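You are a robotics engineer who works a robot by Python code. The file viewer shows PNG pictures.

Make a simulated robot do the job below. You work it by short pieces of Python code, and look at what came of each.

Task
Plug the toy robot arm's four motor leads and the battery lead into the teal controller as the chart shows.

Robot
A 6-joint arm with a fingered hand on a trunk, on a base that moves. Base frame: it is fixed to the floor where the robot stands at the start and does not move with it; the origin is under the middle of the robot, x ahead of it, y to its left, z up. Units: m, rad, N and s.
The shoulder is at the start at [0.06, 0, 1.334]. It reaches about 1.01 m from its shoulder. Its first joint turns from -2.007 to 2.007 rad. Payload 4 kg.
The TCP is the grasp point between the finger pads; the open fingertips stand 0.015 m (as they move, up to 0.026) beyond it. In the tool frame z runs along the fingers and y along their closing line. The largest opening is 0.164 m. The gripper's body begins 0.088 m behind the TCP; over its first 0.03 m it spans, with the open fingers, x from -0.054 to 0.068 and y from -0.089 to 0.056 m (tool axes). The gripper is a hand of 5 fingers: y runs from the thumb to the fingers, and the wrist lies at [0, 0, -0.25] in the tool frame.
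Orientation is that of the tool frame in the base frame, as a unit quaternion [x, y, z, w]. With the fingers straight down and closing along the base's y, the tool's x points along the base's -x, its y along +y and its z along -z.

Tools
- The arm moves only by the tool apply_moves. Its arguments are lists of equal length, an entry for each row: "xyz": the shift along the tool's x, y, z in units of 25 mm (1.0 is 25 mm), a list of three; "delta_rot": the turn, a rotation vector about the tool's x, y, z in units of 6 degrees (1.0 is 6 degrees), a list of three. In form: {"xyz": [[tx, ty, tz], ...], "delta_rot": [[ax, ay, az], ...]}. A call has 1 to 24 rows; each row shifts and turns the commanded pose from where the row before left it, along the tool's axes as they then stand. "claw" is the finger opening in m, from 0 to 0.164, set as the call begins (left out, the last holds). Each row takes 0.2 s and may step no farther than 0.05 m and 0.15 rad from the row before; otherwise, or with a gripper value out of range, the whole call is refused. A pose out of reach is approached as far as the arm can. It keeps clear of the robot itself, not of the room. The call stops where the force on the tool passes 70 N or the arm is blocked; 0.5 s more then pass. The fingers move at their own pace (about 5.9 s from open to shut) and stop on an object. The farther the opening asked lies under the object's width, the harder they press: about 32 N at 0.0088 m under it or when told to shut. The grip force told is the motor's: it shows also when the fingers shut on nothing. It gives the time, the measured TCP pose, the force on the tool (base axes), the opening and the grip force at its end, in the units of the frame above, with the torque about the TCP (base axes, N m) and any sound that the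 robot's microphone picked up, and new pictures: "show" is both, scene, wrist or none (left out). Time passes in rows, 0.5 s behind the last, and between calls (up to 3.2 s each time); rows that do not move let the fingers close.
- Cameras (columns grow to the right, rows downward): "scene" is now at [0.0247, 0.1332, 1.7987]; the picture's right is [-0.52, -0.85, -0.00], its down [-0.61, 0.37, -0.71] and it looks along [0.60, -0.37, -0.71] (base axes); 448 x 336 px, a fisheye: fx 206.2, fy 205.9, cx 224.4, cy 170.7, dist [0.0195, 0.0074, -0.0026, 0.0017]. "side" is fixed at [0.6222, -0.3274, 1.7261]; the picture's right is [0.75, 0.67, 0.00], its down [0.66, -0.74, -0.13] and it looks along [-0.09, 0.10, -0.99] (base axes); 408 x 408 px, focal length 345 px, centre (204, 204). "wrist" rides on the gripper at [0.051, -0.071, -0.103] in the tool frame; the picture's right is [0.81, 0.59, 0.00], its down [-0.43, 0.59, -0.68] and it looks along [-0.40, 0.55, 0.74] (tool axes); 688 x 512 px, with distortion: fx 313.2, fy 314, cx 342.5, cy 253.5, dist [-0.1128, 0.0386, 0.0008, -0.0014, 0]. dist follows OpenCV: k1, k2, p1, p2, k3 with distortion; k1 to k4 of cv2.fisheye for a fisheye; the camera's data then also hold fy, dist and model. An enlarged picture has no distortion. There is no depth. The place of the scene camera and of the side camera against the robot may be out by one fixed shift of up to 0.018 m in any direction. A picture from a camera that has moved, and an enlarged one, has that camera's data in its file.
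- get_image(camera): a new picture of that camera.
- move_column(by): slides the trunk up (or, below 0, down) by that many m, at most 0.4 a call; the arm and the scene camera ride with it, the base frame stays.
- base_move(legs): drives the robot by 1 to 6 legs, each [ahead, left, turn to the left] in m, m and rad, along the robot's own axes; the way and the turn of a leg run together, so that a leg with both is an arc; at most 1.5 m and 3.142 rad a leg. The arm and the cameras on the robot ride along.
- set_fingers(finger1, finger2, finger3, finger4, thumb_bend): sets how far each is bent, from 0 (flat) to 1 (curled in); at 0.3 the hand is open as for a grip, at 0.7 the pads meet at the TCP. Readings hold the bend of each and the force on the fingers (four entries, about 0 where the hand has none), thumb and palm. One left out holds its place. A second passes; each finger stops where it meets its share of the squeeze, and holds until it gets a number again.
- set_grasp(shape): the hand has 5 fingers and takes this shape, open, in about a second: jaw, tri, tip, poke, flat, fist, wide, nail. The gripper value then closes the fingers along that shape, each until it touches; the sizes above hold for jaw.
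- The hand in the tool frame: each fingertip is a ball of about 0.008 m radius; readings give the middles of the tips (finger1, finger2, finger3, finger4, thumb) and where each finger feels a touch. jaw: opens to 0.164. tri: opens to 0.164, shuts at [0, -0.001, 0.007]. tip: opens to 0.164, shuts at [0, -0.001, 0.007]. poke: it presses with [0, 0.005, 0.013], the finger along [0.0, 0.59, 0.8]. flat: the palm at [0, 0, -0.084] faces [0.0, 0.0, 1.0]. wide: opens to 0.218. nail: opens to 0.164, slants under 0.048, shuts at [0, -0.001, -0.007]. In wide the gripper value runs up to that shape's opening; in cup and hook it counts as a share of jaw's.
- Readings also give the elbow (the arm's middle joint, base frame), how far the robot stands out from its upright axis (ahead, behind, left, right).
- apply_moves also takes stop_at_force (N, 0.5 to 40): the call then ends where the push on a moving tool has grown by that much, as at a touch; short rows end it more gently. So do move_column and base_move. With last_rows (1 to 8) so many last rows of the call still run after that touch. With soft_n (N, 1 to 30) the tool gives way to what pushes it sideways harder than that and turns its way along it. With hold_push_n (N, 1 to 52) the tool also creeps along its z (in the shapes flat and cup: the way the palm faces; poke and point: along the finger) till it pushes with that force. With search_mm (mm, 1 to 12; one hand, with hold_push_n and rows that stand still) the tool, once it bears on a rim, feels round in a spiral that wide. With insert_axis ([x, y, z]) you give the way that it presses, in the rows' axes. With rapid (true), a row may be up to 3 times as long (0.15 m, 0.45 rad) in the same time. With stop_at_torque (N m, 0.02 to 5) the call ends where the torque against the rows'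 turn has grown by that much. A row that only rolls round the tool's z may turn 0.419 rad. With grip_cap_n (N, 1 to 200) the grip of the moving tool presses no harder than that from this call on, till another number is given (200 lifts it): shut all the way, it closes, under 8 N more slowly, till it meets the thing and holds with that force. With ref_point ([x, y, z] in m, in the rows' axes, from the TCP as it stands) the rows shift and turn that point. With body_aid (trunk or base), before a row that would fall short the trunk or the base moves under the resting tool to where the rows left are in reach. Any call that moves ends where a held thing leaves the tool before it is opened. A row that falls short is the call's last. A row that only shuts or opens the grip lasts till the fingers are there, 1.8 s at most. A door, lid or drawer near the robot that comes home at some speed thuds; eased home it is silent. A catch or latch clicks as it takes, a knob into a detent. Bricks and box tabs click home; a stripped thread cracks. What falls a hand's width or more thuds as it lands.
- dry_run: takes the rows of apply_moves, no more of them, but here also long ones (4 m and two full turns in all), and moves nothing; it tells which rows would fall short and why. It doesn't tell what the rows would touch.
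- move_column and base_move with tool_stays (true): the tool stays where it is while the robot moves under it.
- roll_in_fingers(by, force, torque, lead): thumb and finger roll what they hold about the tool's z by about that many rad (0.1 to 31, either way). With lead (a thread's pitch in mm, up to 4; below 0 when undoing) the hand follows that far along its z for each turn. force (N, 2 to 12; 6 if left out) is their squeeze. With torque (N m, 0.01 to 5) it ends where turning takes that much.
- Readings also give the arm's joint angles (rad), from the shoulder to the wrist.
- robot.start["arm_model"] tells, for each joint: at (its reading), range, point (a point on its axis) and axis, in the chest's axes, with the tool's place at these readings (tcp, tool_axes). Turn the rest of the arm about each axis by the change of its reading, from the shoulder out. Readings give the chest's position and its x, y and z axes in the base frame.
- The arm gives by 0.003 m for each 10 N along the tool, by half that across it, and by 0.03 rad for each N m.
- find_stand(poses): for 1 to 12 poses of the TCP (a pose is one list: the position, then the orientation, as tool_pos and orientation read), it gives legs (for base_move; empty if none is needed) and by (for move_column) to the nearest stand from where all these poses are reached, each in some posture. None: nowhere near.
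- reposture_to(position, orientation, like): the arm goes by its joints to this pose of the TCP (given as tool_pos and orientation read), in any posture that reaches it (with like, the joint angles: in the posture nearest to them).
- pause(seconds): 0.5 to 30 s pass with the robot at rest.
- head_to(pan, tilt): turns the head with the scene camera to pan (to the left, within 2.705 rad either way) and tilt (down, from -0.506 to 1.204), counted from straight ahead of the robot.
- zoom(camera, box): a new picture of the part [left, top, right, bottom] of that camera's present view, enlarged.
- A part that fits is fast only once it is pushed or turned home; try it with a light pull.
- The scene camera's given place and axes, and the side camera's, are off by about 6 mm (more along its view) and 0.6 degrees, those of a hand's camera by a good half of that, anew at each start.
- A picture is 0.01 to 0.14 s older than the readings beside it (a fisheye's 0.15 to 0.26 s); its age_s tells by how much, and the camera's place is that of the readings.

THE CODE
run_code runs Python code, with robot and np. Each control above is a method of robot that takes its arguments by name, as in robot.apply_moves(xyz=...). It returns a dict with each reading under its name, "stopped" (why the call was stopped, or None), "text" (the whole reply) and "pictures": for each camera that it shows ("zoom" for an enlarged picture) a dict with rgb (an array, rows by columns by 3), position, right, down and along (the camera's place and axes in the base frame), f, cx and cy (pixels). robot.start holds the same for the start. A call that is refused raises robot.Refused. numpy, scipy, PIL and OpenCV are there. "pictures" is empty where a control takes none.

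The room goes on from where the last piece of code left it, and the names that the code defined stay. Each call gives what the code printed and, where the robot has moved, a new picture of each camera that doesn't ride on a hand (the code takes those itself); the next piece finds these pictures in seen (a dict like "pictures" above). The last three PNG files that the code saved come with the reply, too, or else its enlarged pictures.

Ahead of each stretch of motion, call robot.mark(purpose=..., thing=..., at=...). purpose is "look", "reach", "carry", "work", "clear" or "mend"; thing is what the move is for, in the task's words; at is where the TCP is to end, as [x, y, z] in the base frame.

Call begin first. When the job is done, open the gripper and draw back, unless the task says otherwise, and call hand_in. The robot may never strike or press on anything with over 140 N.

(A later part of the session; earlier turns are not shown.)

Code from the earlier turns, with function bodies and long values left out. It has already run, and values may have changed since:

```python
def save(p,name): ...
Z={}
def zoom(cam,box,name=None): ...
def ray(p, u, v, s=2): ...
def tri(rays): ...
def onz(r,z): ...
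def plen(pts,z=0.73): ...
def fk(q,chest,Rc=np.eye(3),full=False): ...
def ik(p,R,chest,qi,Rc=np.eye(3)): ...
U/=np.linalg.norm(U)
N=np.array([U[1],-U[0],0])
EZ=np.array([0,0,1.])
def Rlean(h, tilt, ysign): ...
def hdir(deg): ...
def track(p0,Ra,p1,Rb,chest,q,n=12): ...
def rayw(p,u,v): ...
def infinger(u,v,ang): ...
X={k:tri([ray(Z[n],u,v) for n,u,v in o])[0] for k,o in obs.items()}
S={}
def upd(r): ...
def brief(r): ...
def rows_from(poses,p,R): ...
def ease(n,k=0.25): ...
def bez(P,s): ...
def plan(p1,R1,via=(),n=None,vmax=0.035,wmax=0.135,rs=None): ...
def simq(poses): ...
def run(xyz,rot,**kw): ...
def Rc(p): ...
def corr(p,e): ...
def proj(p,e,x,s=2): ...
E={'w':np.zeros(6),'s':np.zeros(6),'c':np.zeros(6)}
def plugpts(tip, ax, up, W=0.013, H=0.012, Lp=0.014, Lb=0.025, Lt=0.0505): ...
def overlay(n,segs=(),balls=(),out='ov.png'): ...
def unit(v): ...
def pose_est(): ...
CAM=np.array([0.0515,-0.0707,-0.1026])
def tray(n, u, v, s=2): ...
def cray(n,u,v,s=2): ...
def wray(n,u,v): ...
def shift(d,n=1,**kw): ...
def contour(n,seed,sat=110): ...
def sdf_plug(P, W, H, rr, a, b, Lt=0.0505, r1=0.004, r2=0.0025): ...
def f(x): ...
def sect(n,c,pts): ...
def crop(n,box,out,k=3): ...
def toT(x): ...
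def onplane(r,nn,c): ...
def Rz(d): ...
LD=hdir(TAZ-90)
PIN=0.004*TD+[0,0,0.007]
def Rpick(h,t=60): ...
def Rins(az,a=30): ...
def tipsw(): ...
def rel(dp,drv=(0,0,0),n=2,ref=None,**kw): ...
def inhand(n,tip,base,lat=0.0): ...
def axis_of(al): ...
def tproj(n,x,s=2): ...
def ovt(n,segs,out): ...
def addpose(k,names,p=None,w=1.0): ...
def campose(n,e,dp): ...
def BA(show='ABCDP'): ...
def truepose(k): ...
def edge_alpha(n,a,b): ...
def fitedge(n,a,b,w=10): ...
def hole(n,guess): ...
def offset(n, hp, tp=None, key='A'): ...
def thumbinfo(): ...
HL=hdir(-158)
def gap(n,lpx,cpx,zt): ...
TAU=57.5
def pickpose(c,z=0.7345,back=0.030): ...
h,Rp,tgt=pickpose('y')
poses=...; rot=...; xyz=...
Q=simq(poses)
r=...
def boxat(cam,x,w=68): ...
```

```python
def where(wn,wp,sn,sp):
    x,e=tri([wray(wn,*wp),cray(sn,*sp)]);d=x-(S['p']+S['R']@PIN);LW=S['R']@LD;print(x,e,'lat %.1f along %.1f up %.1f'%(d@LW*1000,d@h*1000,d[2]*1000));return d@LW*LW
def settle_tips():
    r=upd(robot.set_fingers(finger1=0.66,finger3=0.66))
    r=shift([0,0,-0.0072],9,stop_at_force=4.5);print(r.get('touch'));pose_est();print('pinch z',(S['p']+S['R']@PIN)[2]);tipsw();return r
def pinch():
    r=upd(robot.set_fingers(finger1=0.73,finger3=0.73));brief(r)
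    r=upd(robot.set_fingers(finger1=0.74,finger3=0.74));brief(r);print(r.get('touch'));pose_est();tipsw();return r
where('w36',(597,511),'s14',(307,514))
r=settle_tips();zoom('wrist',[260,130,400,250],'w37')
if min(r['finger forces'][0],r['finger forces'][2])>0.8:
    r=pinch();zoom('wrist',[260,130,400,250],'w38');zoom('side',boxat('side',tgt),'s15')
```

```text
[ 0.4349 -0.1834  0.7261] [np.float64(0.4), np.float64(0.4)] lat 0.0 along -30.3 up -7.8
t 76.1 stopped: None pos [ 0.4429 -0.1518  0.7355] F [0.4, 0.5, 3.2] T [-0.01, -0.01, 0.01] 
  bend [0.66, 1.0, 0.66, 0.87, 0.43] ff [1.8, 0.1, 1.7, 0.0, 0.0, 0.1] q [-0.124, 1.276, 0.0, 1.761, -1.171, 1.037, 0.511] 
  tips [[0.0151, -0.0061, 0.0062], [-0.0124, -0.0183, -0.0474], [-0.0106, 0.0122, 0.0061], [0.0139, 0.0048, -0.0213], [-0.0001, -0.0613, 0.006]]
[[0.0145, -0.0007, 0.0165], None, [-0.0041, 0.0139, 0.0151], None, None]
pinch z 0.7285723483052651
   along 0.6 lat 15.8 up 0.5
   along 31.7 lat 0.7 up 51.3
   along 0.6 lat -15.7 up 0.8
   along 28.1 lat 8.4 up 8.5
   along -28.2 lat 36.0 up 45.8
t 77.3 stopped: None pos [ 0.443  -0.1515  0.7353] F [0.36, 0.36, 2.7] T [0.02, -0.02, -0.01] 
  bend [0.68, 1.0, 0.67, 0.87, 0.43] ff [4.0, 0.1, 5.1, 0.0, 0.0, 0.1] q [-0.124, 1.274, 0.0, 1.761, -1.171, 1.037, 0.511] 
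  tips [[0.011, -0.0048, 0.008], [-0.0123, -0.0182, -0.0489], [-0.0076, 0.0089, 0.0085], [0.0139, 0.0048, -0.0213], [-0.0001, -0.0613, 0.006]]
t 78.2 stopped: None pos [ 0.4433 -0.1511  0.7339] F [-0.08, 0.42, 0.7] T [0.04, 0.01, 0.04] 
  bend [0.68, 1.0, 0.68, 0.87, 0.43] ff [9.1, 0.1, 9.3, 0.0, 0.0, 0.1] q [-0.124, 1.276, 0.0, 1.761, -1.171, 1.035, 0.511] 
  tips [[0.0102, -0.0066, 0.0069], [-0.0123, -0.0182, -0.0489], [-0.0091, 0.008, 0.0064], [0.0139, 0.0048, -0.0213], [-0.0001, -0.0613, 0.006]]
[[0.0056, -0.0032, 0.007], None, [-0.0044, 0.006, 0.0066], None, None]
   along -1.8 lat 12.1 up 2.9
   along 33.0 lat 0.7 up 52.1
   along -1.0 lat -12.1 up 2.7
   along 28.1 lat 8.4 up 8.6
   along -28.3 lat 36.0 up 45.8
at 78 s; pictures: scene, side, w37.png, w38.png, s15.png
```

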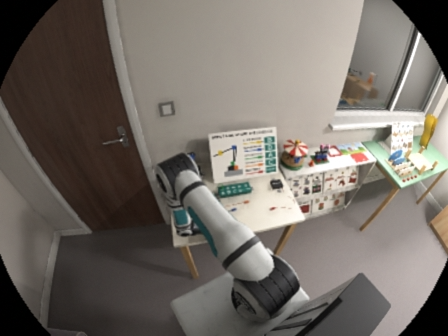

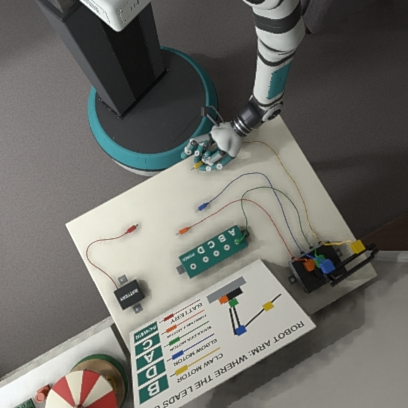

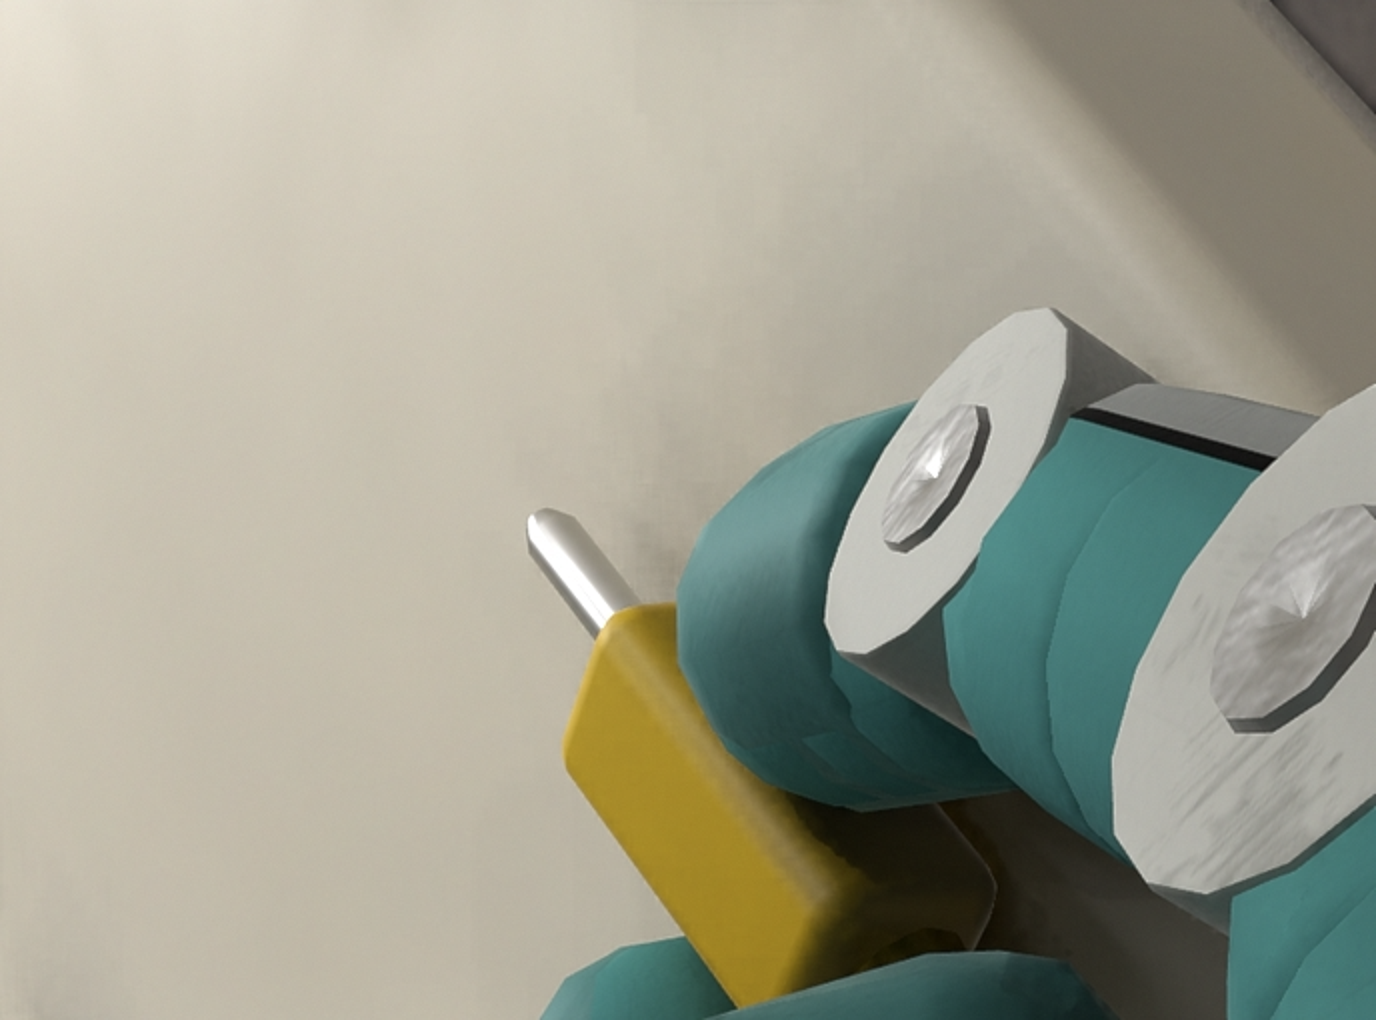

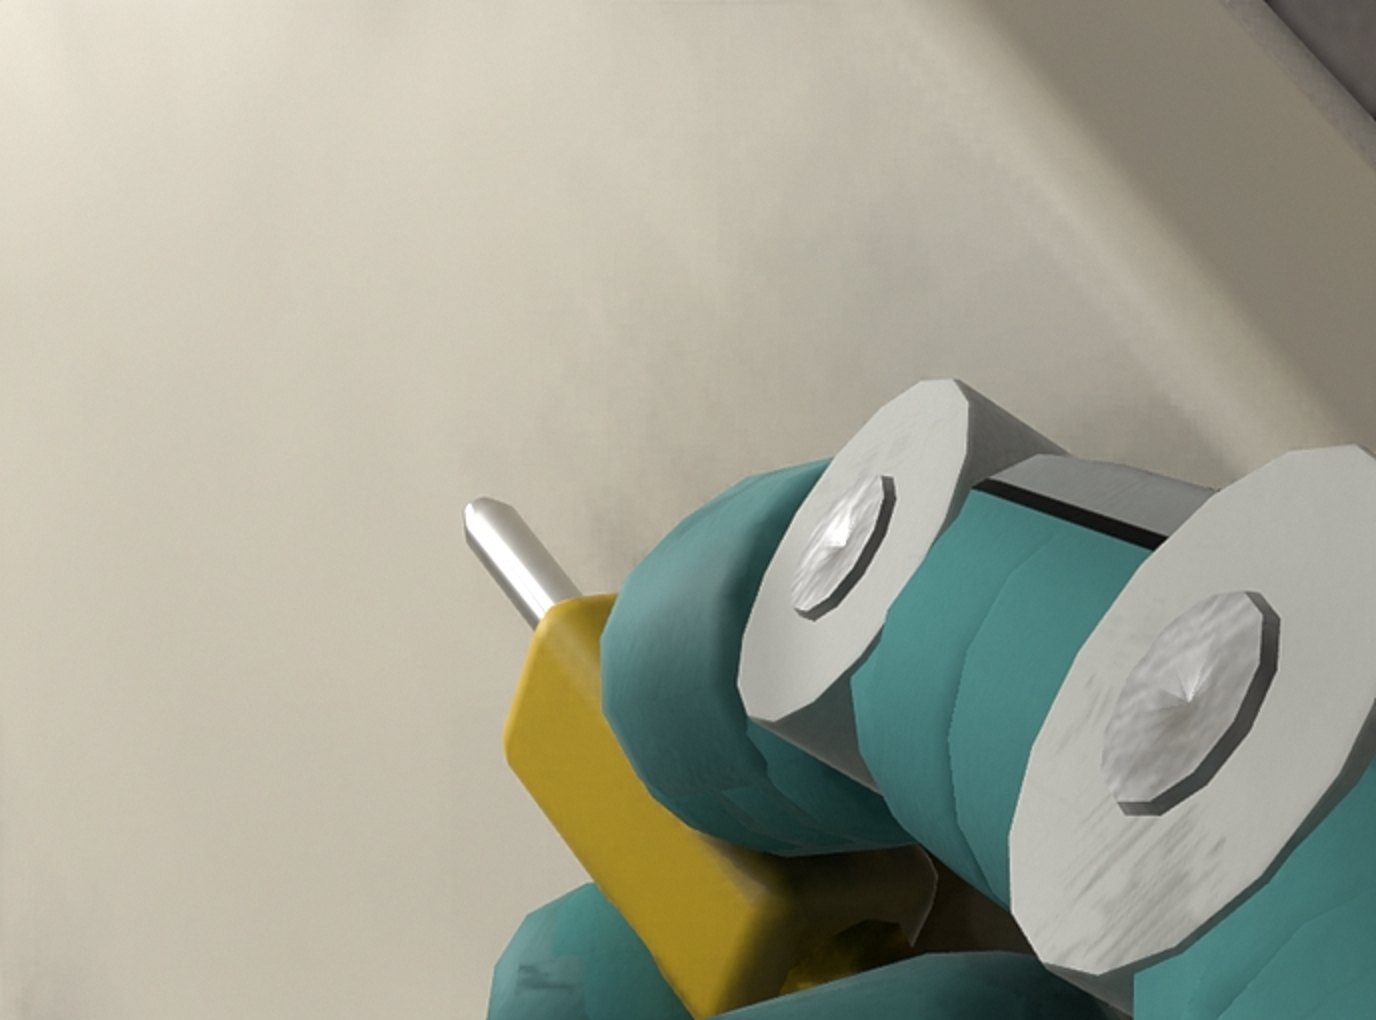

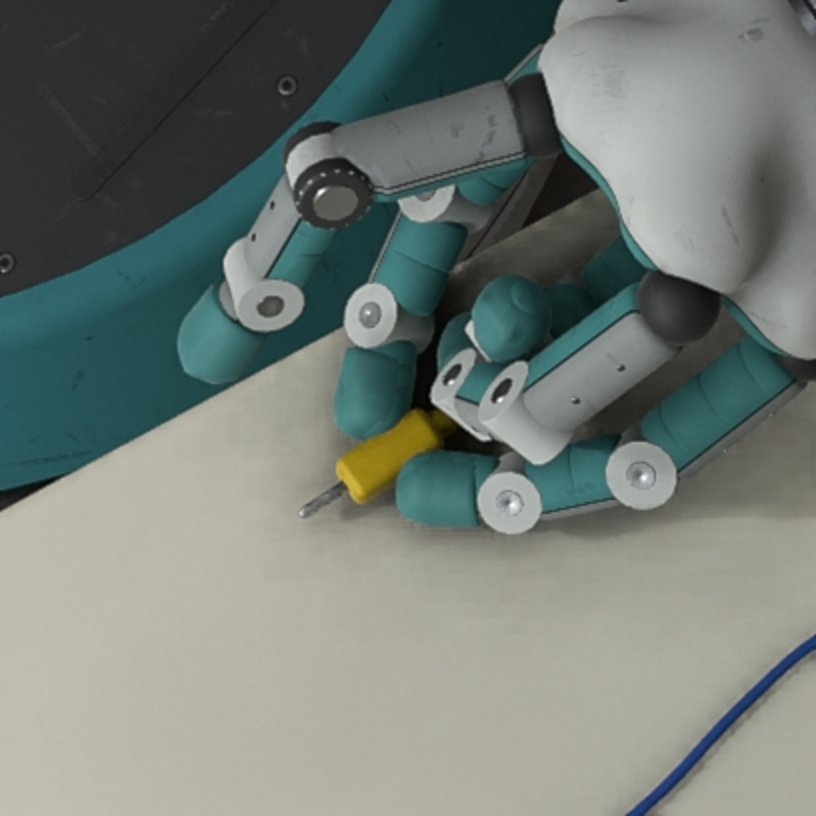

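```python
def held(wn,wp,sn,sp,ea,eb):
    x,e=tri([wray(wn,*wp),cray(sn,*sp)]);x=toT(x);al=edge_alpha(wn,*fitedge(wn,ea,eb));print('tip',x,e,'lat',x@LD,'alpha',al)
    return onplane(tray(wn,*wp),LD,0.6*(x@LD)+0.0001),al
TIP,al=held('w38',(473,504),'s15',(301,516),(520,781),(685,1000));print(TIP)
def carry(key,thing,hover=0.005,az=-158):
    Ri=Rins(az,al);tgt=X[key]+[0,0,hover]-Ri@TIP
    robot.mark(purpose='carry',thing=thing,at=tgt.tolist())
    poses,xyz,rot=plan(tgt,Ri,via=[S['p']+[0,0,0.09],tgt+0.06*HL+[0,0,0.04],tgt+[0,0,0.025]],vmax=0.02,wmax=0.115,rs=lambda s:np.clip((s-0.06)/0.82,0,1))
    Q=simq(poses);print(len(xyz),Q[:,-1].max(),np.abs(Q[:,7]).max());print(np.array([[(p+R@TIP-X[key])@N,(p+R@TIP-X[key])@U,(p+R@TIP)[2]] for p,R in poses[-12:]]).round(3).T)
    r=run(xyz,rot);pose_est();print('tip-socket',(S['p']+S['R']@TIP-X[key])*1000);thumbinfo();return r
if abs(TIP@LD)<0.002 and abs(al-33)<4:
    r=carry('B','yellow claw motor lead plug to socket B')
    zoom('wrist',[265,145,350,215],'w39');zoom('scene',[205,170,243,200],'c5');save(S['w'],'w.png')
    print(tproj('w39',TIP),tproj('w39',toT(X['B'])))
```

```text
tip [-0.0072 -0.0113  0.0328] [np.float64(0.2), np.float64(0.2)] lat 0.0008073675339180754 alpha 33.485739365669055
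[-0.0074 -0.0112  0.0336]
28 5.578333048982525e-16 1.0390606712659294
[[-0.055 -0.043 -0.031 -0.022 -0.014 -0.007 -0.003 -0.001 -0.001 -0.    -0.     0.   ]
 [-0.02  -0.018 -0.015 -0.012 -0.008 -0.004 -0.002 -0.001 -0.    -0.    -0.     0.   ]
 [ 0.782  0.779  0.777  0.774  0.771  0.768  0.765  0.762  0.759  0.757  0.756  0.755]]
t 85.0 stopped: None pos [ 0.6554 -0.2897  0.7905] F [-0.2, 0.3, -0.9] T [-0.01, -0.04, -0.01] 
  bend [0.68, 1.0, 0.68, 0.87, 0.43] ff [9.1, 0.1, 9.2, 0.0, 0.0, 0.0] q [0.63, 1.114, 0.0, 1.478, 1.19, 0.531, -1.442] 
  tips [[0.0102, -0.0066, 0.0069], [-0.0118, -0.0175, -0.0478], [-0.0091, 0.008, 0.0064], [0.0139, 0.0048, -0.0213], [-0.0001, -0.0613, 0.006]]
tip-socket [-0.2451  0.9992  5.0937]
thumb n -58.2 z-table 37.9
[644.363  635.3353] [567.0735 575.7817]
at 85 s; pictures: scene, side, w39.png, c5.png, w.png
```

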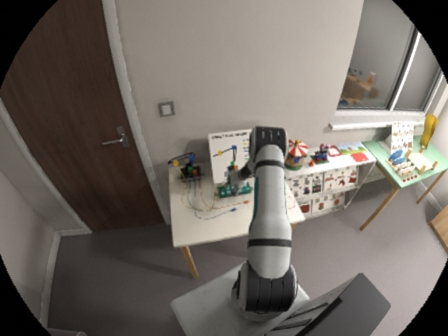

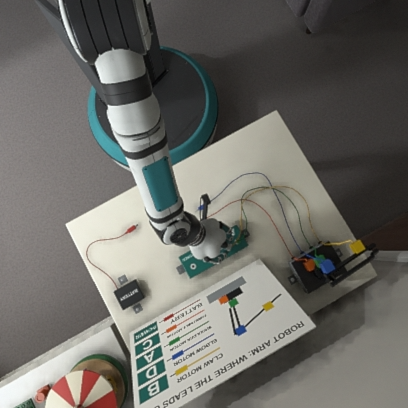

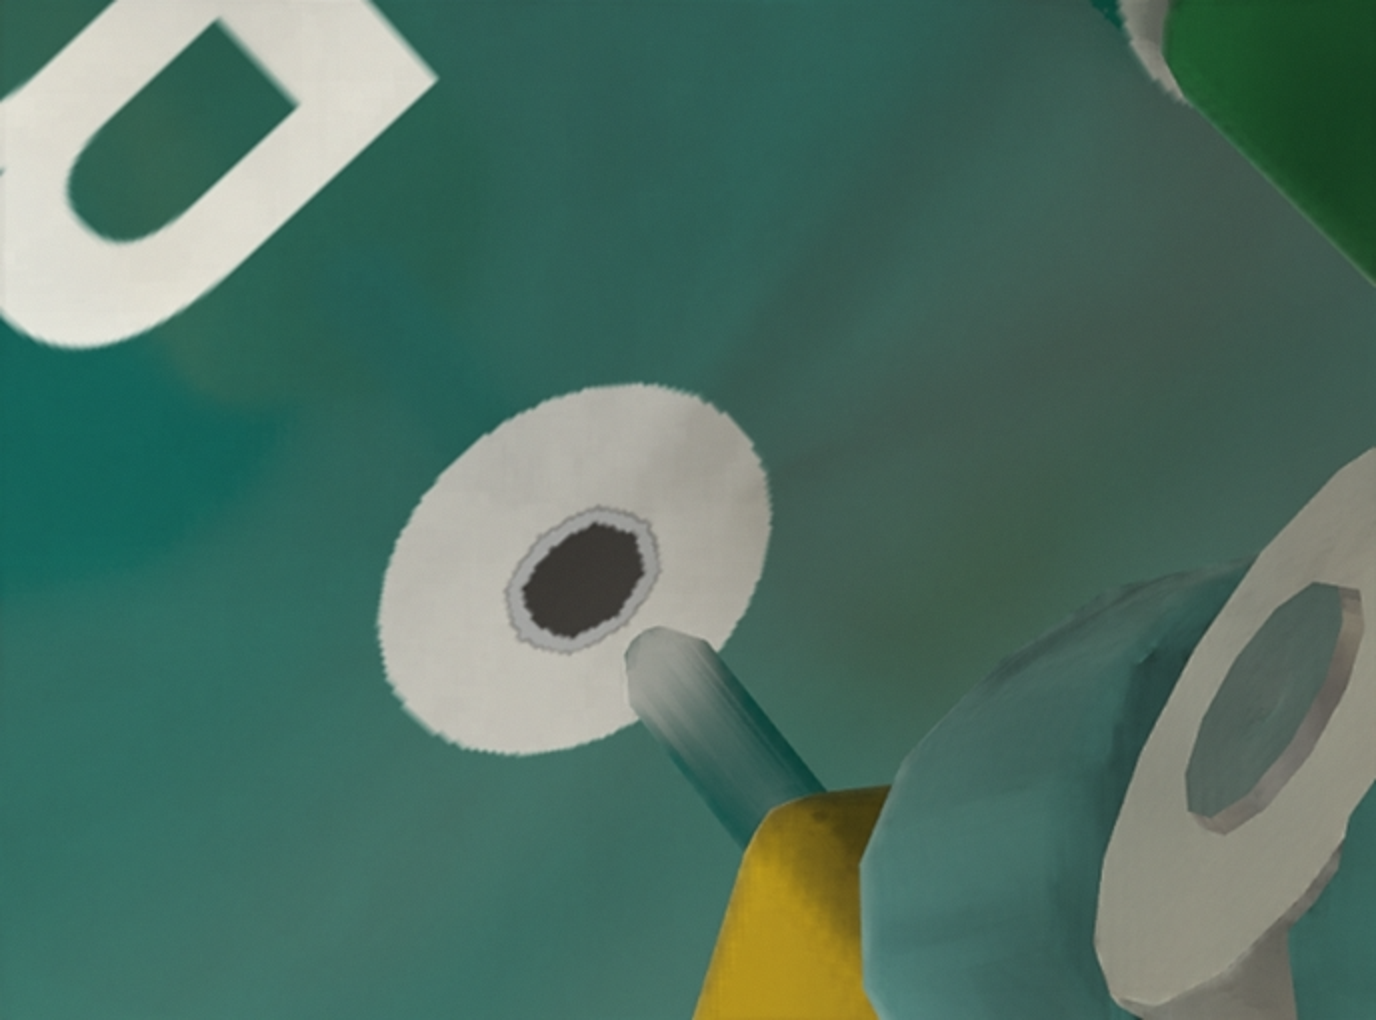

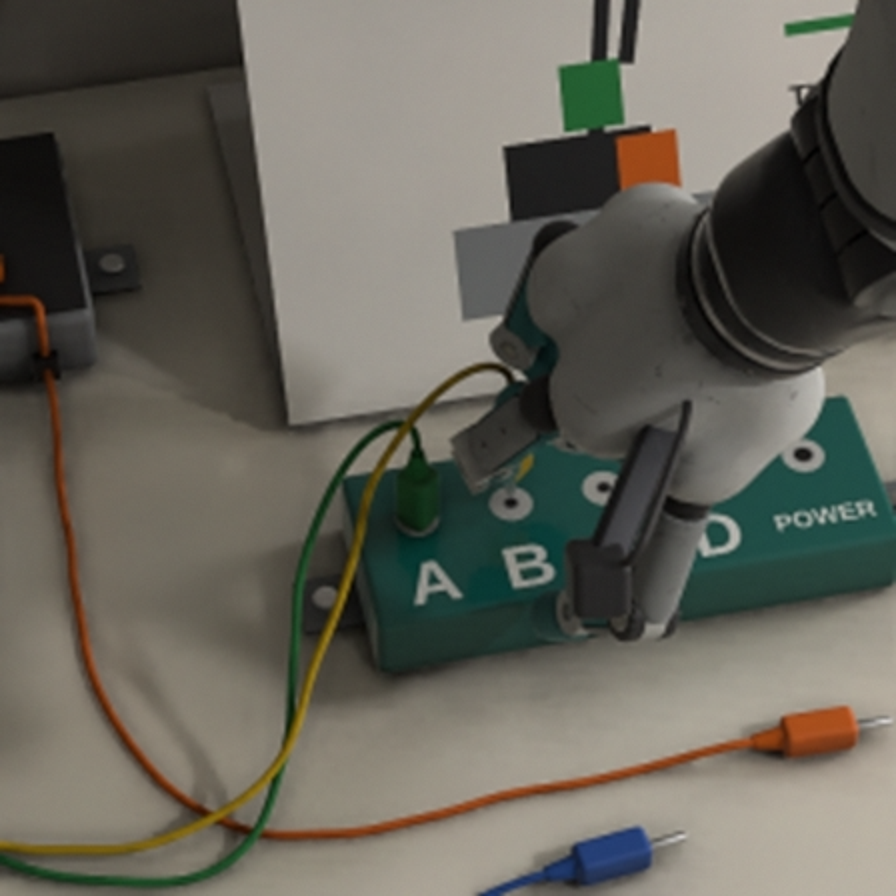

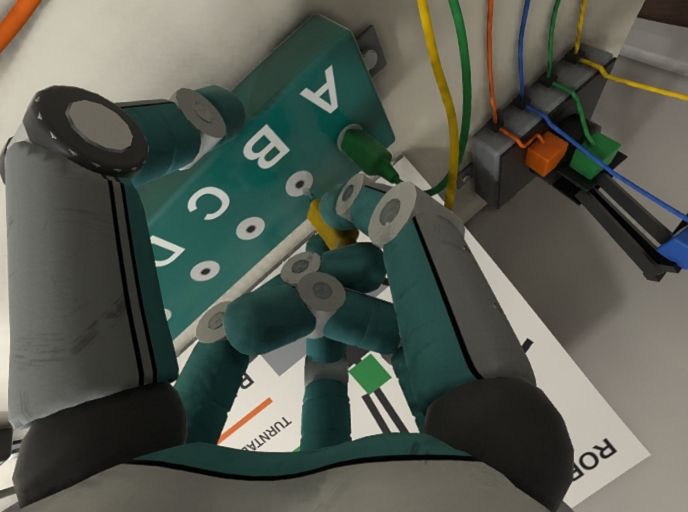

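```python
zoom('wrist',[320,105,405,175],'wA')
def rowsw(L):return [(S['R'].T@np.array(d,float)/0.025).tolist() for d in L]
def enter(d,key,thing):
    robot.mark(purpose='work',thing=thing,at=(S['p']-d+[0,0,-0.016]).tolist())
    n=int(round((d[2]+0.0075)/0.0012))
    xyz=rowsw([[-d[0]/2,-d[1]/2,-0.001]]*2+[[0,0,-0.0012]]*(n-2))
    r=run(xyz,[[0,0,0]]*len(xyz),stop_at_force=3);pose_est();dep=X[key][2]-(S['p']+S['R']@TIP)[2];print('depth',dep*1000);return dep
def press(dist,stop=14):
    n=int(np.ceil(dist/0.0013));dz=-dist/n
    xyz=rowsw([HL*0.00015+[0,0,dz]]*5+[[0,0,dz]]*(n-5)+[[0,0,0]]*2)
    r=run(xyz,[[0,0,0]]*len(xyz),stop_at_force=stop);pose_est();print('z',S['p'][2],r.get('sound'));thumbinfo();return r
d=offset('w39',(583,580),(646,636),'B')
dep=enter(d,'B','yellow claw motor lead plug into socket B');zoom('wrist',[265,145,350,215],'w40')
if dep>0.0028:
    r=press(0.0225-dep);zoom('wrist',[275,160,360,230],'w41')
```

```text
tip-socket (by z) [-0.9371  0.9577  5.1376] (by depth) [-0.6378  0.8259  4.8147] (pose only) [-0.2063  1.0148  5.1376]
t 87.7 stopped: stopped in row 10: the force on the tool changed by as much as was asked; the commanded pose now lies on the row's line, as far along as the tool got pos [ 0.6575 -0.2903  0.7819] F [0.2, 0.2, -0.3] T [0.03, 0.02, -0.03] 
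  bend [0.68, 1.0, 0.68, 0.87, 0.43] ff [9.7, 0.0, 9.3, 0.0, 0.1, 0.1] q [0.632, 1.136, 0.0, 1.459, 1.196, 0.529, -1.449] 
  tips [[0.0102, -0.0053, 0.0067], [-0.0118, -0.0175, -0.0478], [-0.0091, 0.008, 0.0064], [0.0139, 0.0048, -0.0213], [-0.0001, -0.0613, 0.006]]
depth 3.9683022381912236
t 91.3 stopped: None pos [ 0.6542 -0.2902  0.7647] F [-0.45, 1.13, 3.73] T [0.01, -0.04, 0.0] 
  bend [0.67, 1.0, 0.7, 0.87, 0.43] ff [12.2, 0.0, 10.1, 0.0, 0.0, 0.0] q [0.634, 1.176, 0.0, 1.433, 1.22, 0.527, -1.478] 
  tips [[0.0126, -0.0046, 0.0074], [-0.0118, -0.0175, -0.0478], [-0.0073, 0.007, 0.0068], [0.0139, 0.0048, -0.0213], [-0.0001, -0.0613, 0.006]]
z 0.7653378176960924 None
thumb n -58.3 z-table 12.5
at 91 s; pictures: scene, side, wA.png, w40.png, w41.png
```

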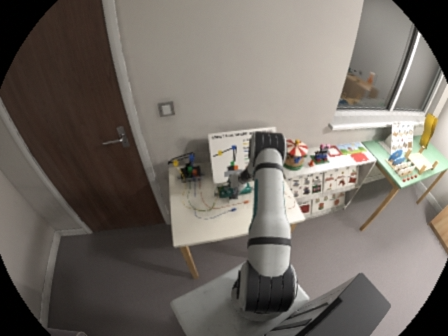

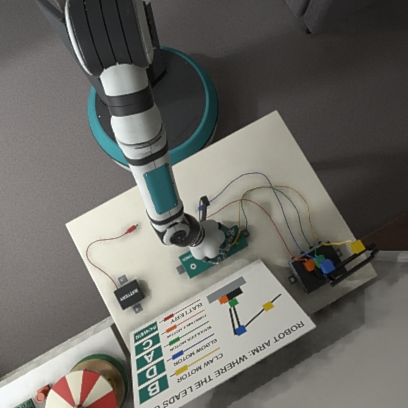

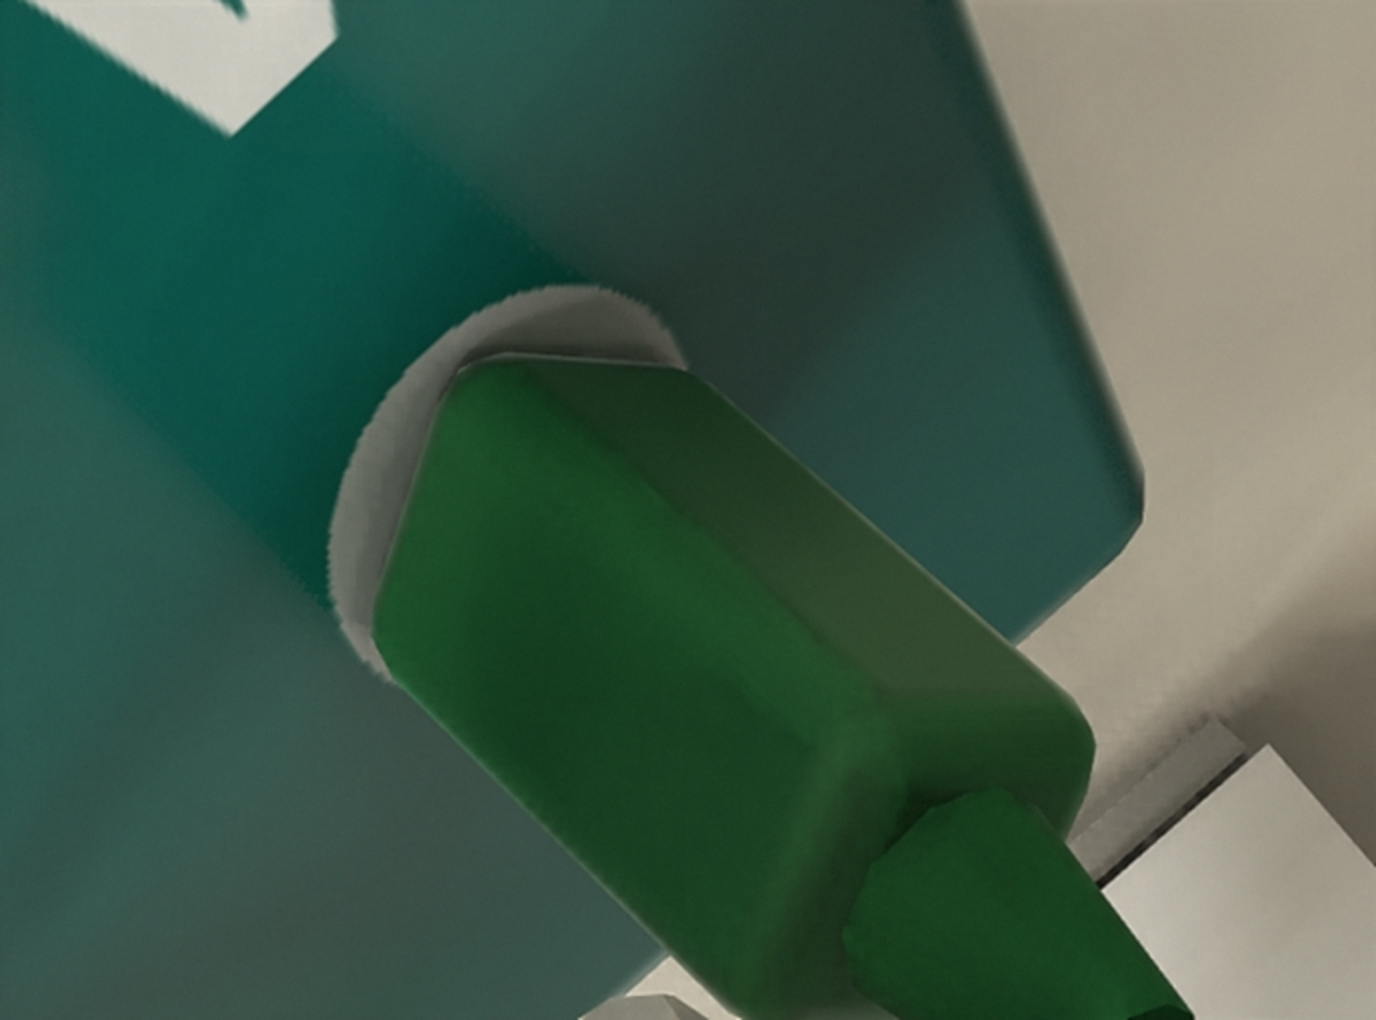

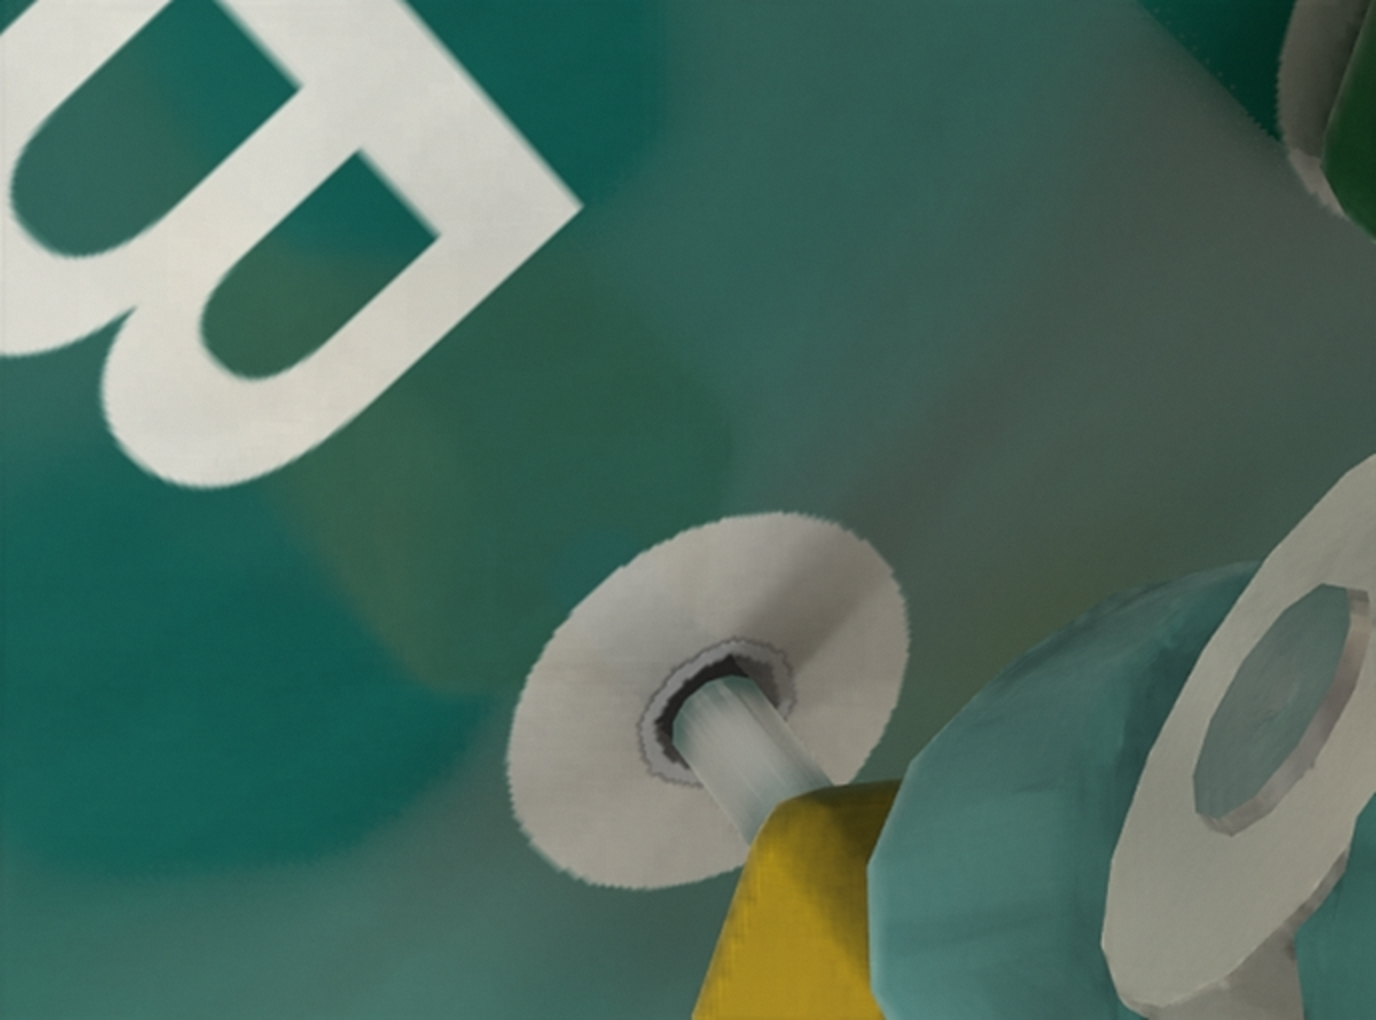

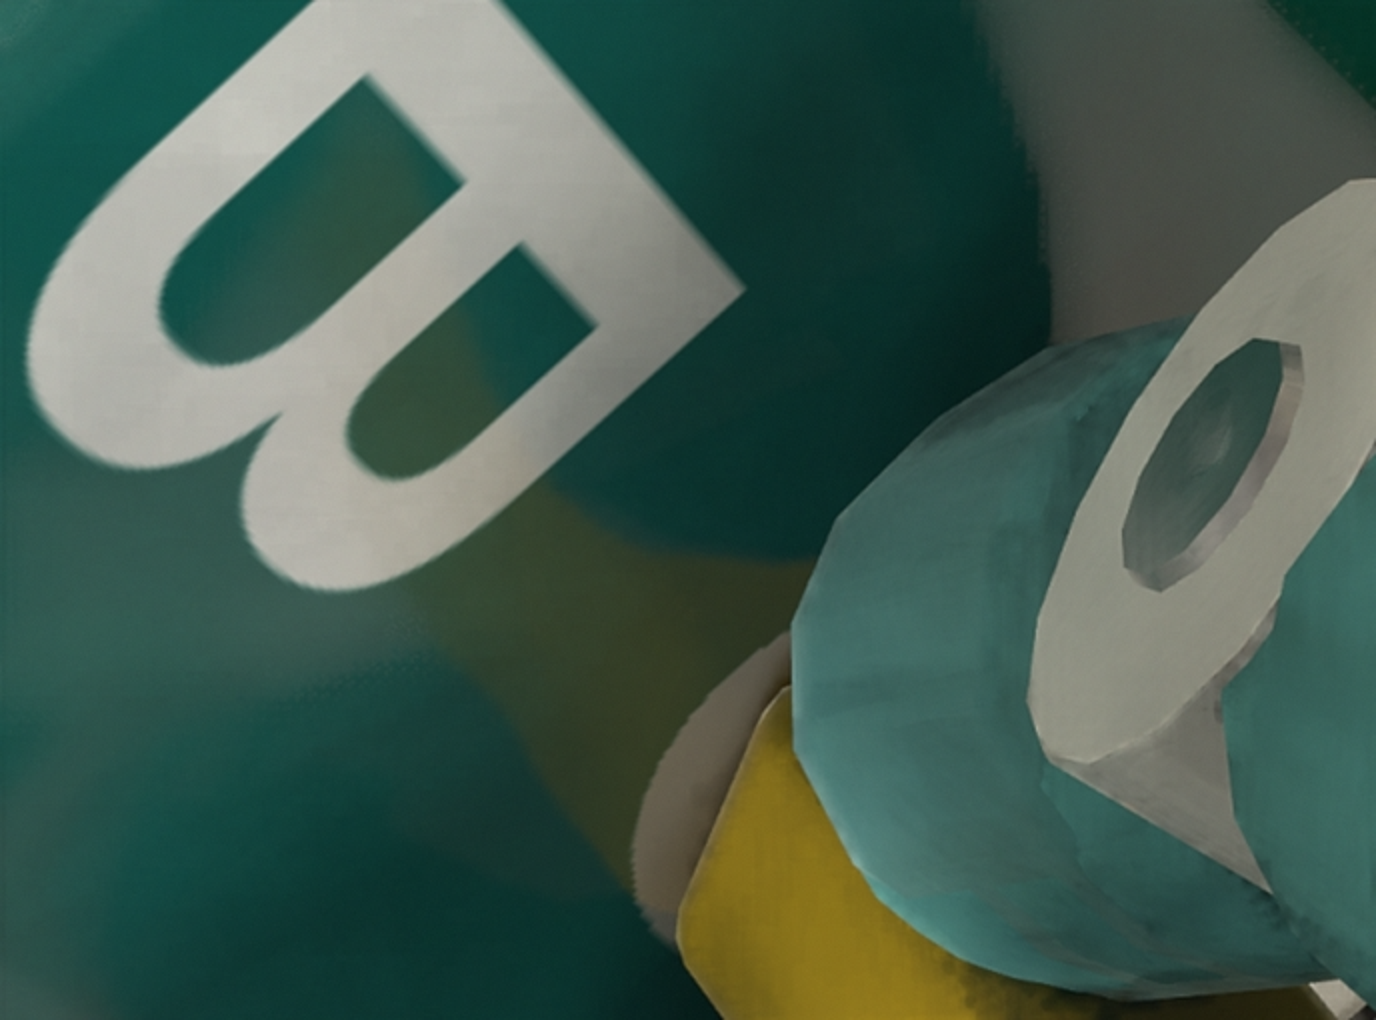

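```python
def gap2(n,hc,ea,eb,half=0.0035,fit=True):
    up=S['R'].T@EZ
    if fit:ea,eb=fitedge(n,ea,eb,5)
    o,d1=tray(n,*ea);_,d2=tray(n,*eb);nn=unit(np.cross(d1,d2));nn*=np.sign(nn@up)
    e=unit(np.cross(nn,up));fw=np.cross(up,e);fw*=np.sign((o-hc)@fw)
    g=(0.002-(hc+fw*half+up*0.002-o)@nn)/(up@nn);print(n,'gap mm %.2f'%(g*1000),'hole px',tproj(n,hc))
def holefrom(n0,h0,l0,z0,n1,l1,z1):
    up=S['R'].T@EZ;a=onplane(tray(n0,*h0),up,0.7501-z0)-onplane(tray(n0,*l0),up,0.7501-z0)
    return onplane(tray(n1,*l1),up,0.7501-z1)+a
gap2('w32',holefrom('w30',(722,722),(460,352),0.7813,'w32',(535,370),0.769),(635,832),(680,688))
gap2('w35',holefrom('w30',(722,722),(460,352),0.7813,'w35',(522,415),0.7684),(625,875),(670,730))
gap2('w41',holefrom('w40',(717,712),(583,206),0.7815,'w41',(746,289),0.7653),(688,890),(758,727))
```

```text
w32 gap mm -0.35 hole px [782.6613 728.7874]
w35 gap mm -0.24 hole px [770.9715 768.1425]
w41 gap mm -0.51 hole px [848.7512 786.614 ]
at 91 s; pictures: none, as the robot has not moved
```

```python
def tug(F0,to=3.0):
    dist=(F0+to)*0.00056;n=max(3,int(np.ceil(dist/0.001)))
    xyz=rowsw([-HL*0.0005/n+[0,0,dist/n]]*n+[[0,0,0]]*2)
    r=run(xyz,[[0,0,0]]*len(xyz),stop_at_force=F0+to+1.5);pose_est();return r
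r=tug(3.7);zoom('wrist',[275,160,360,230],'w42');zoom('scene',[205,180,255,218],'c6');save(S['w'],'w.png')
print([proj(Z['c6'],E['c'],X[k])[0] for k in ['o_tip','o_tail','b_tip','b_tail']])
```

```text
t 92.7 stopped: None pos [ 0.6576 -0.2901  0.7655] F [0.28, 1.2, -1.38] T [0.05, 0.01, 0.02] 
  bend [0.67, 1.0, 0.7, 0.87, 0.43] ff [9.0, 0.0, 8.4, 0.1, 0.1, 0.1] q [0.634, 1.173, 0.0, 1.436, 1.216, 0.525, -1.473] 
  tips [[0.0126, -0.0046, 0.0074], [-0.0118, -0.0175, -0.0478], [-0.0074, 0.0061, 0.0058], [0.0139, 0.0048, -0.0213], [-0.0001, -0.0613, 0.006]]
[array([793.1082, 486.2314]), array([652.2846, 508.0225]), array([587.1483, 601.7807]), array([446.338 , 640.0106])]
at 93 s; pictures: scene, side, w42.png, c6.png, w.png
```

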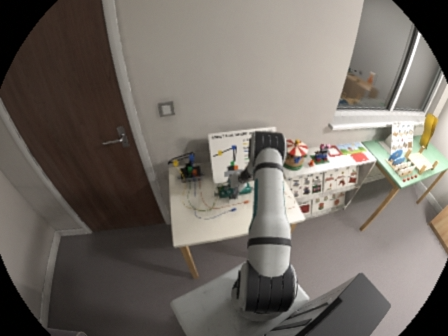

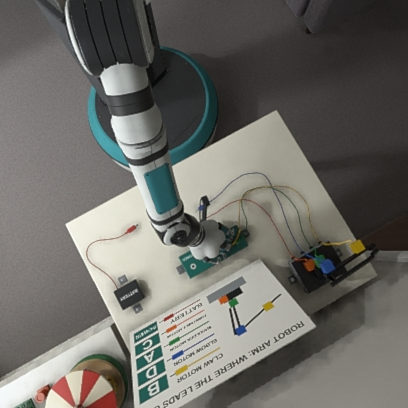

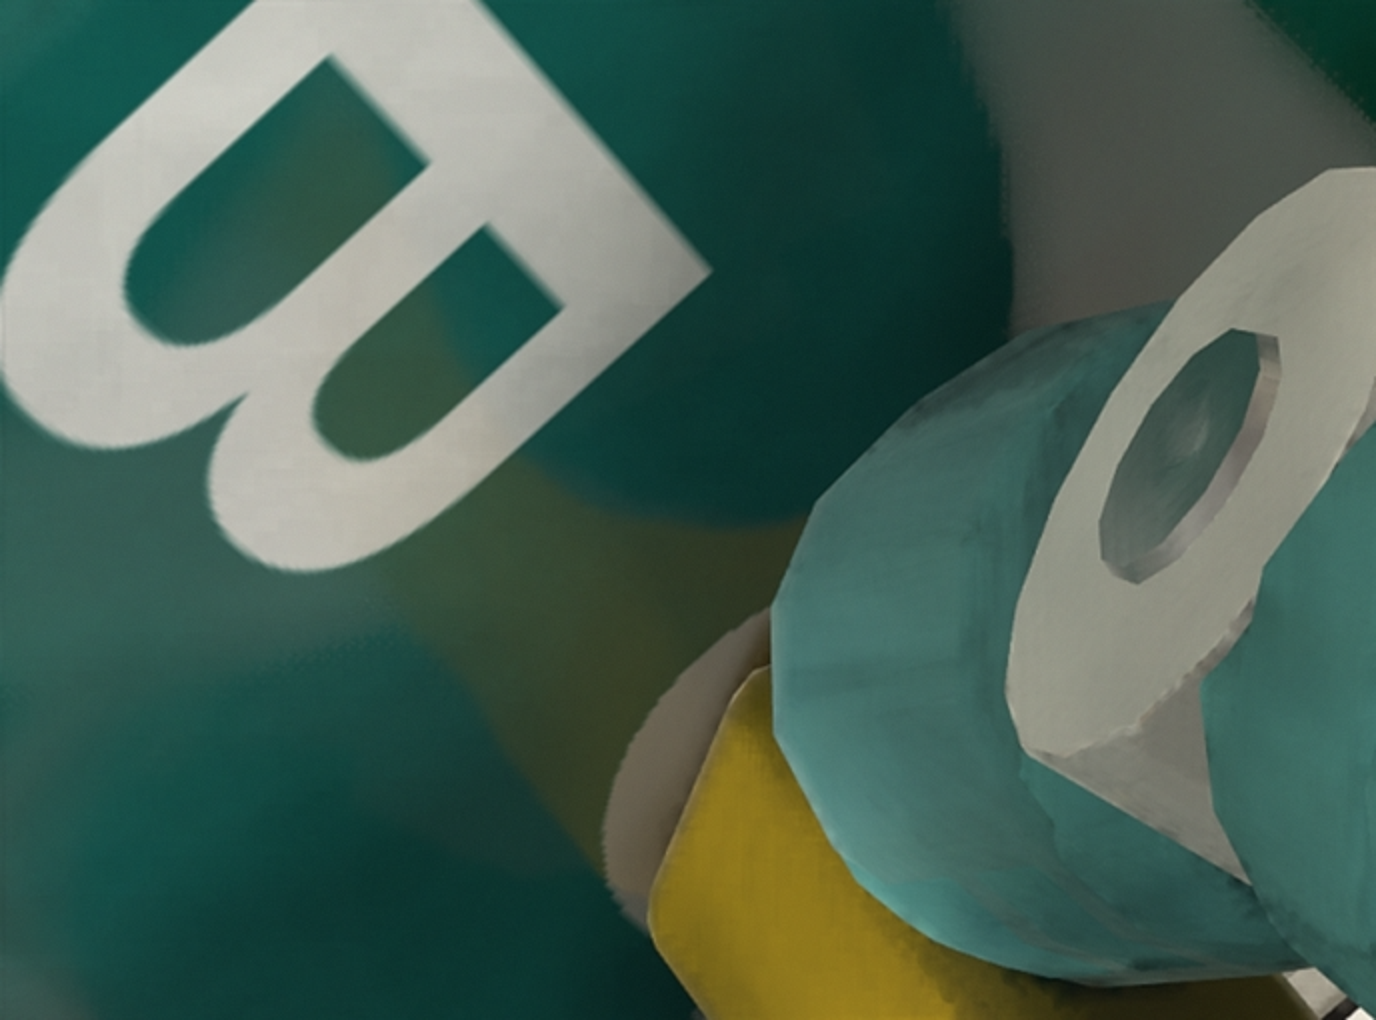

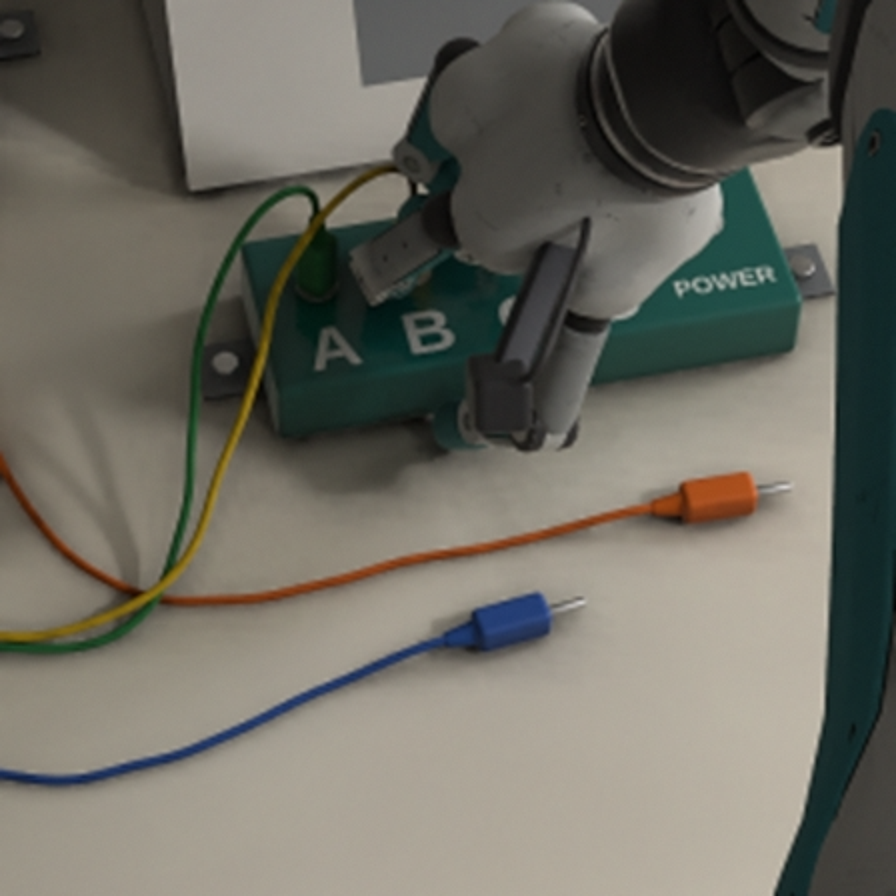

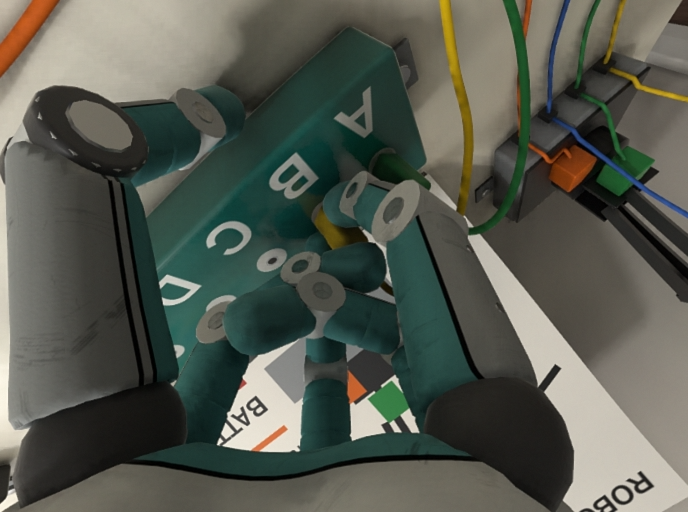

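```python
def handballs():
    B=[];tp=np.array(S['r']['fingertips'])
    def chain(P,rad=0.0095):
        for a,b in zip(P[:-1],P[1:]):
            for s in np.linspace(0,1,4):B.append((np.array(a)+(np.array(b)-a)*s,rad))
    P=lambda az,r,z:hdir(az)*r+[0,0,z]
    chain([P(-18,.044,-.092),P(-18,.046,-.041),P(-18,.034,-.012),tp[0]]);chain([P(126,.044,-.092),P(126,.046,-.041),P(126,.034,-.012),tp[2]])
    chain([P(54,.044,-.092),P(54,.031,-.043),P(54,0,-.038),tp[1]]);chain([P(198,.044,-.092),P(198,.035,-.042),P(198,.008,-.022),tp[3]])
    chain([P(270,.046,-.092),P(270,.068,-.043),P(270,.07,-.012),tp[4]])
    for az in range(0,360,24):
        for z in (-0.096,-0.123):B.append((P(az,.046,z),.012))
    for z in (-.16,-.2,-.25):B.append((P(0,0,z),.045))
    B.append((CAM+[0.003,-0.003,-0.008],0.02))
    return np.array([b[0] for b in B]),np.array([b[1] for b in B])
def clearance(poses,plugged):
    C,rad=handballs();out=[]
    for p,R in poses:
        W=C@R.T+p;L=np.c_[(W-X['A'])@N,(W-X['A'])@U,W[:,2]]
        def box(lo,hi):return (np.linalg.norm(np.maximum(np.maximum(np.array(lo)-L,L-np.array(hi)),0),axis=1)-rad).min()
        pl=min([box([-.007,(X[k]-X['A'])@U-.007,.75],[.007,(X[k]-X['A'])@U+.007,.80]) for k in plugged])
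        ch=(((0.078-L[:,0])*0.87+(L[:,2]-0.7205)*0.493)-rad).min()
        out.append([(L[:,2]-0.7205-rad).min(),box([-.043,-.167,.7],[.026,.023,.75]),pl,ch,box([-.06,-.38,.7],[.02,-.295,.745])])
    print('clear mm: table/controller/plugs/chart/battery\n',(np.array(out).T*1000).round(0).astype(int))
def plan_next(c,**kw):
    h,Rp,tgt=pickpose(c,**kw);p=S['p']
    poses,xyz,rot=plan(tgt,Rp,via=[p+0.035*HL+[0,0,0.035],p+0.075*HL+[0,0,0.06],tgt+[0,0,0.09],tgt+[0,0,0.045]],vmax=0.02,wmax=0.135,rs=lambda s:np.clip((s-0.14)/0.72,0,1))
    Q=simq(poses);print(len(xyz),Q[:,-1].max(),Q[-1].round(2));return h,Rp,tgt,poses,xyz,rot
h,Rp,tgt,poses,xyz,rot=plan_next('o');clearance(poses,'A')
```

```text
23 4.861680019963003e-16 [ 0.54 -0.33  0.74  0.23  1.41  1.27 -1.18  1.13  0.12  0.  ]
clear mm: table/controller/plugs/chart/battery
 [[  5   9  13  20  27  37  47  56  65  72  73  72  70  66  60  53  45  36  26  18  11   7   5]
 [  4   7  12  17  25  31  36  41  46  50  53  55  55  54  49  41  32  23  17  11   7   5   5]
 [  8  11  16  23  32  43  54  65  75  78  79  81  82  77  66  55  47  40  39  37  36  35  34]
 [ 74  78  84  92 101 111 119 127 135 141 146 150 152 153 153 149 144 138 134 130 127 124 123]
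 [184 183 183 182 181 191 194 196 196 191 188 185 183 181 180 178 176 174 172 169 168 167 166]]
at 93 s; pictures: none, as the robot has not moved
```

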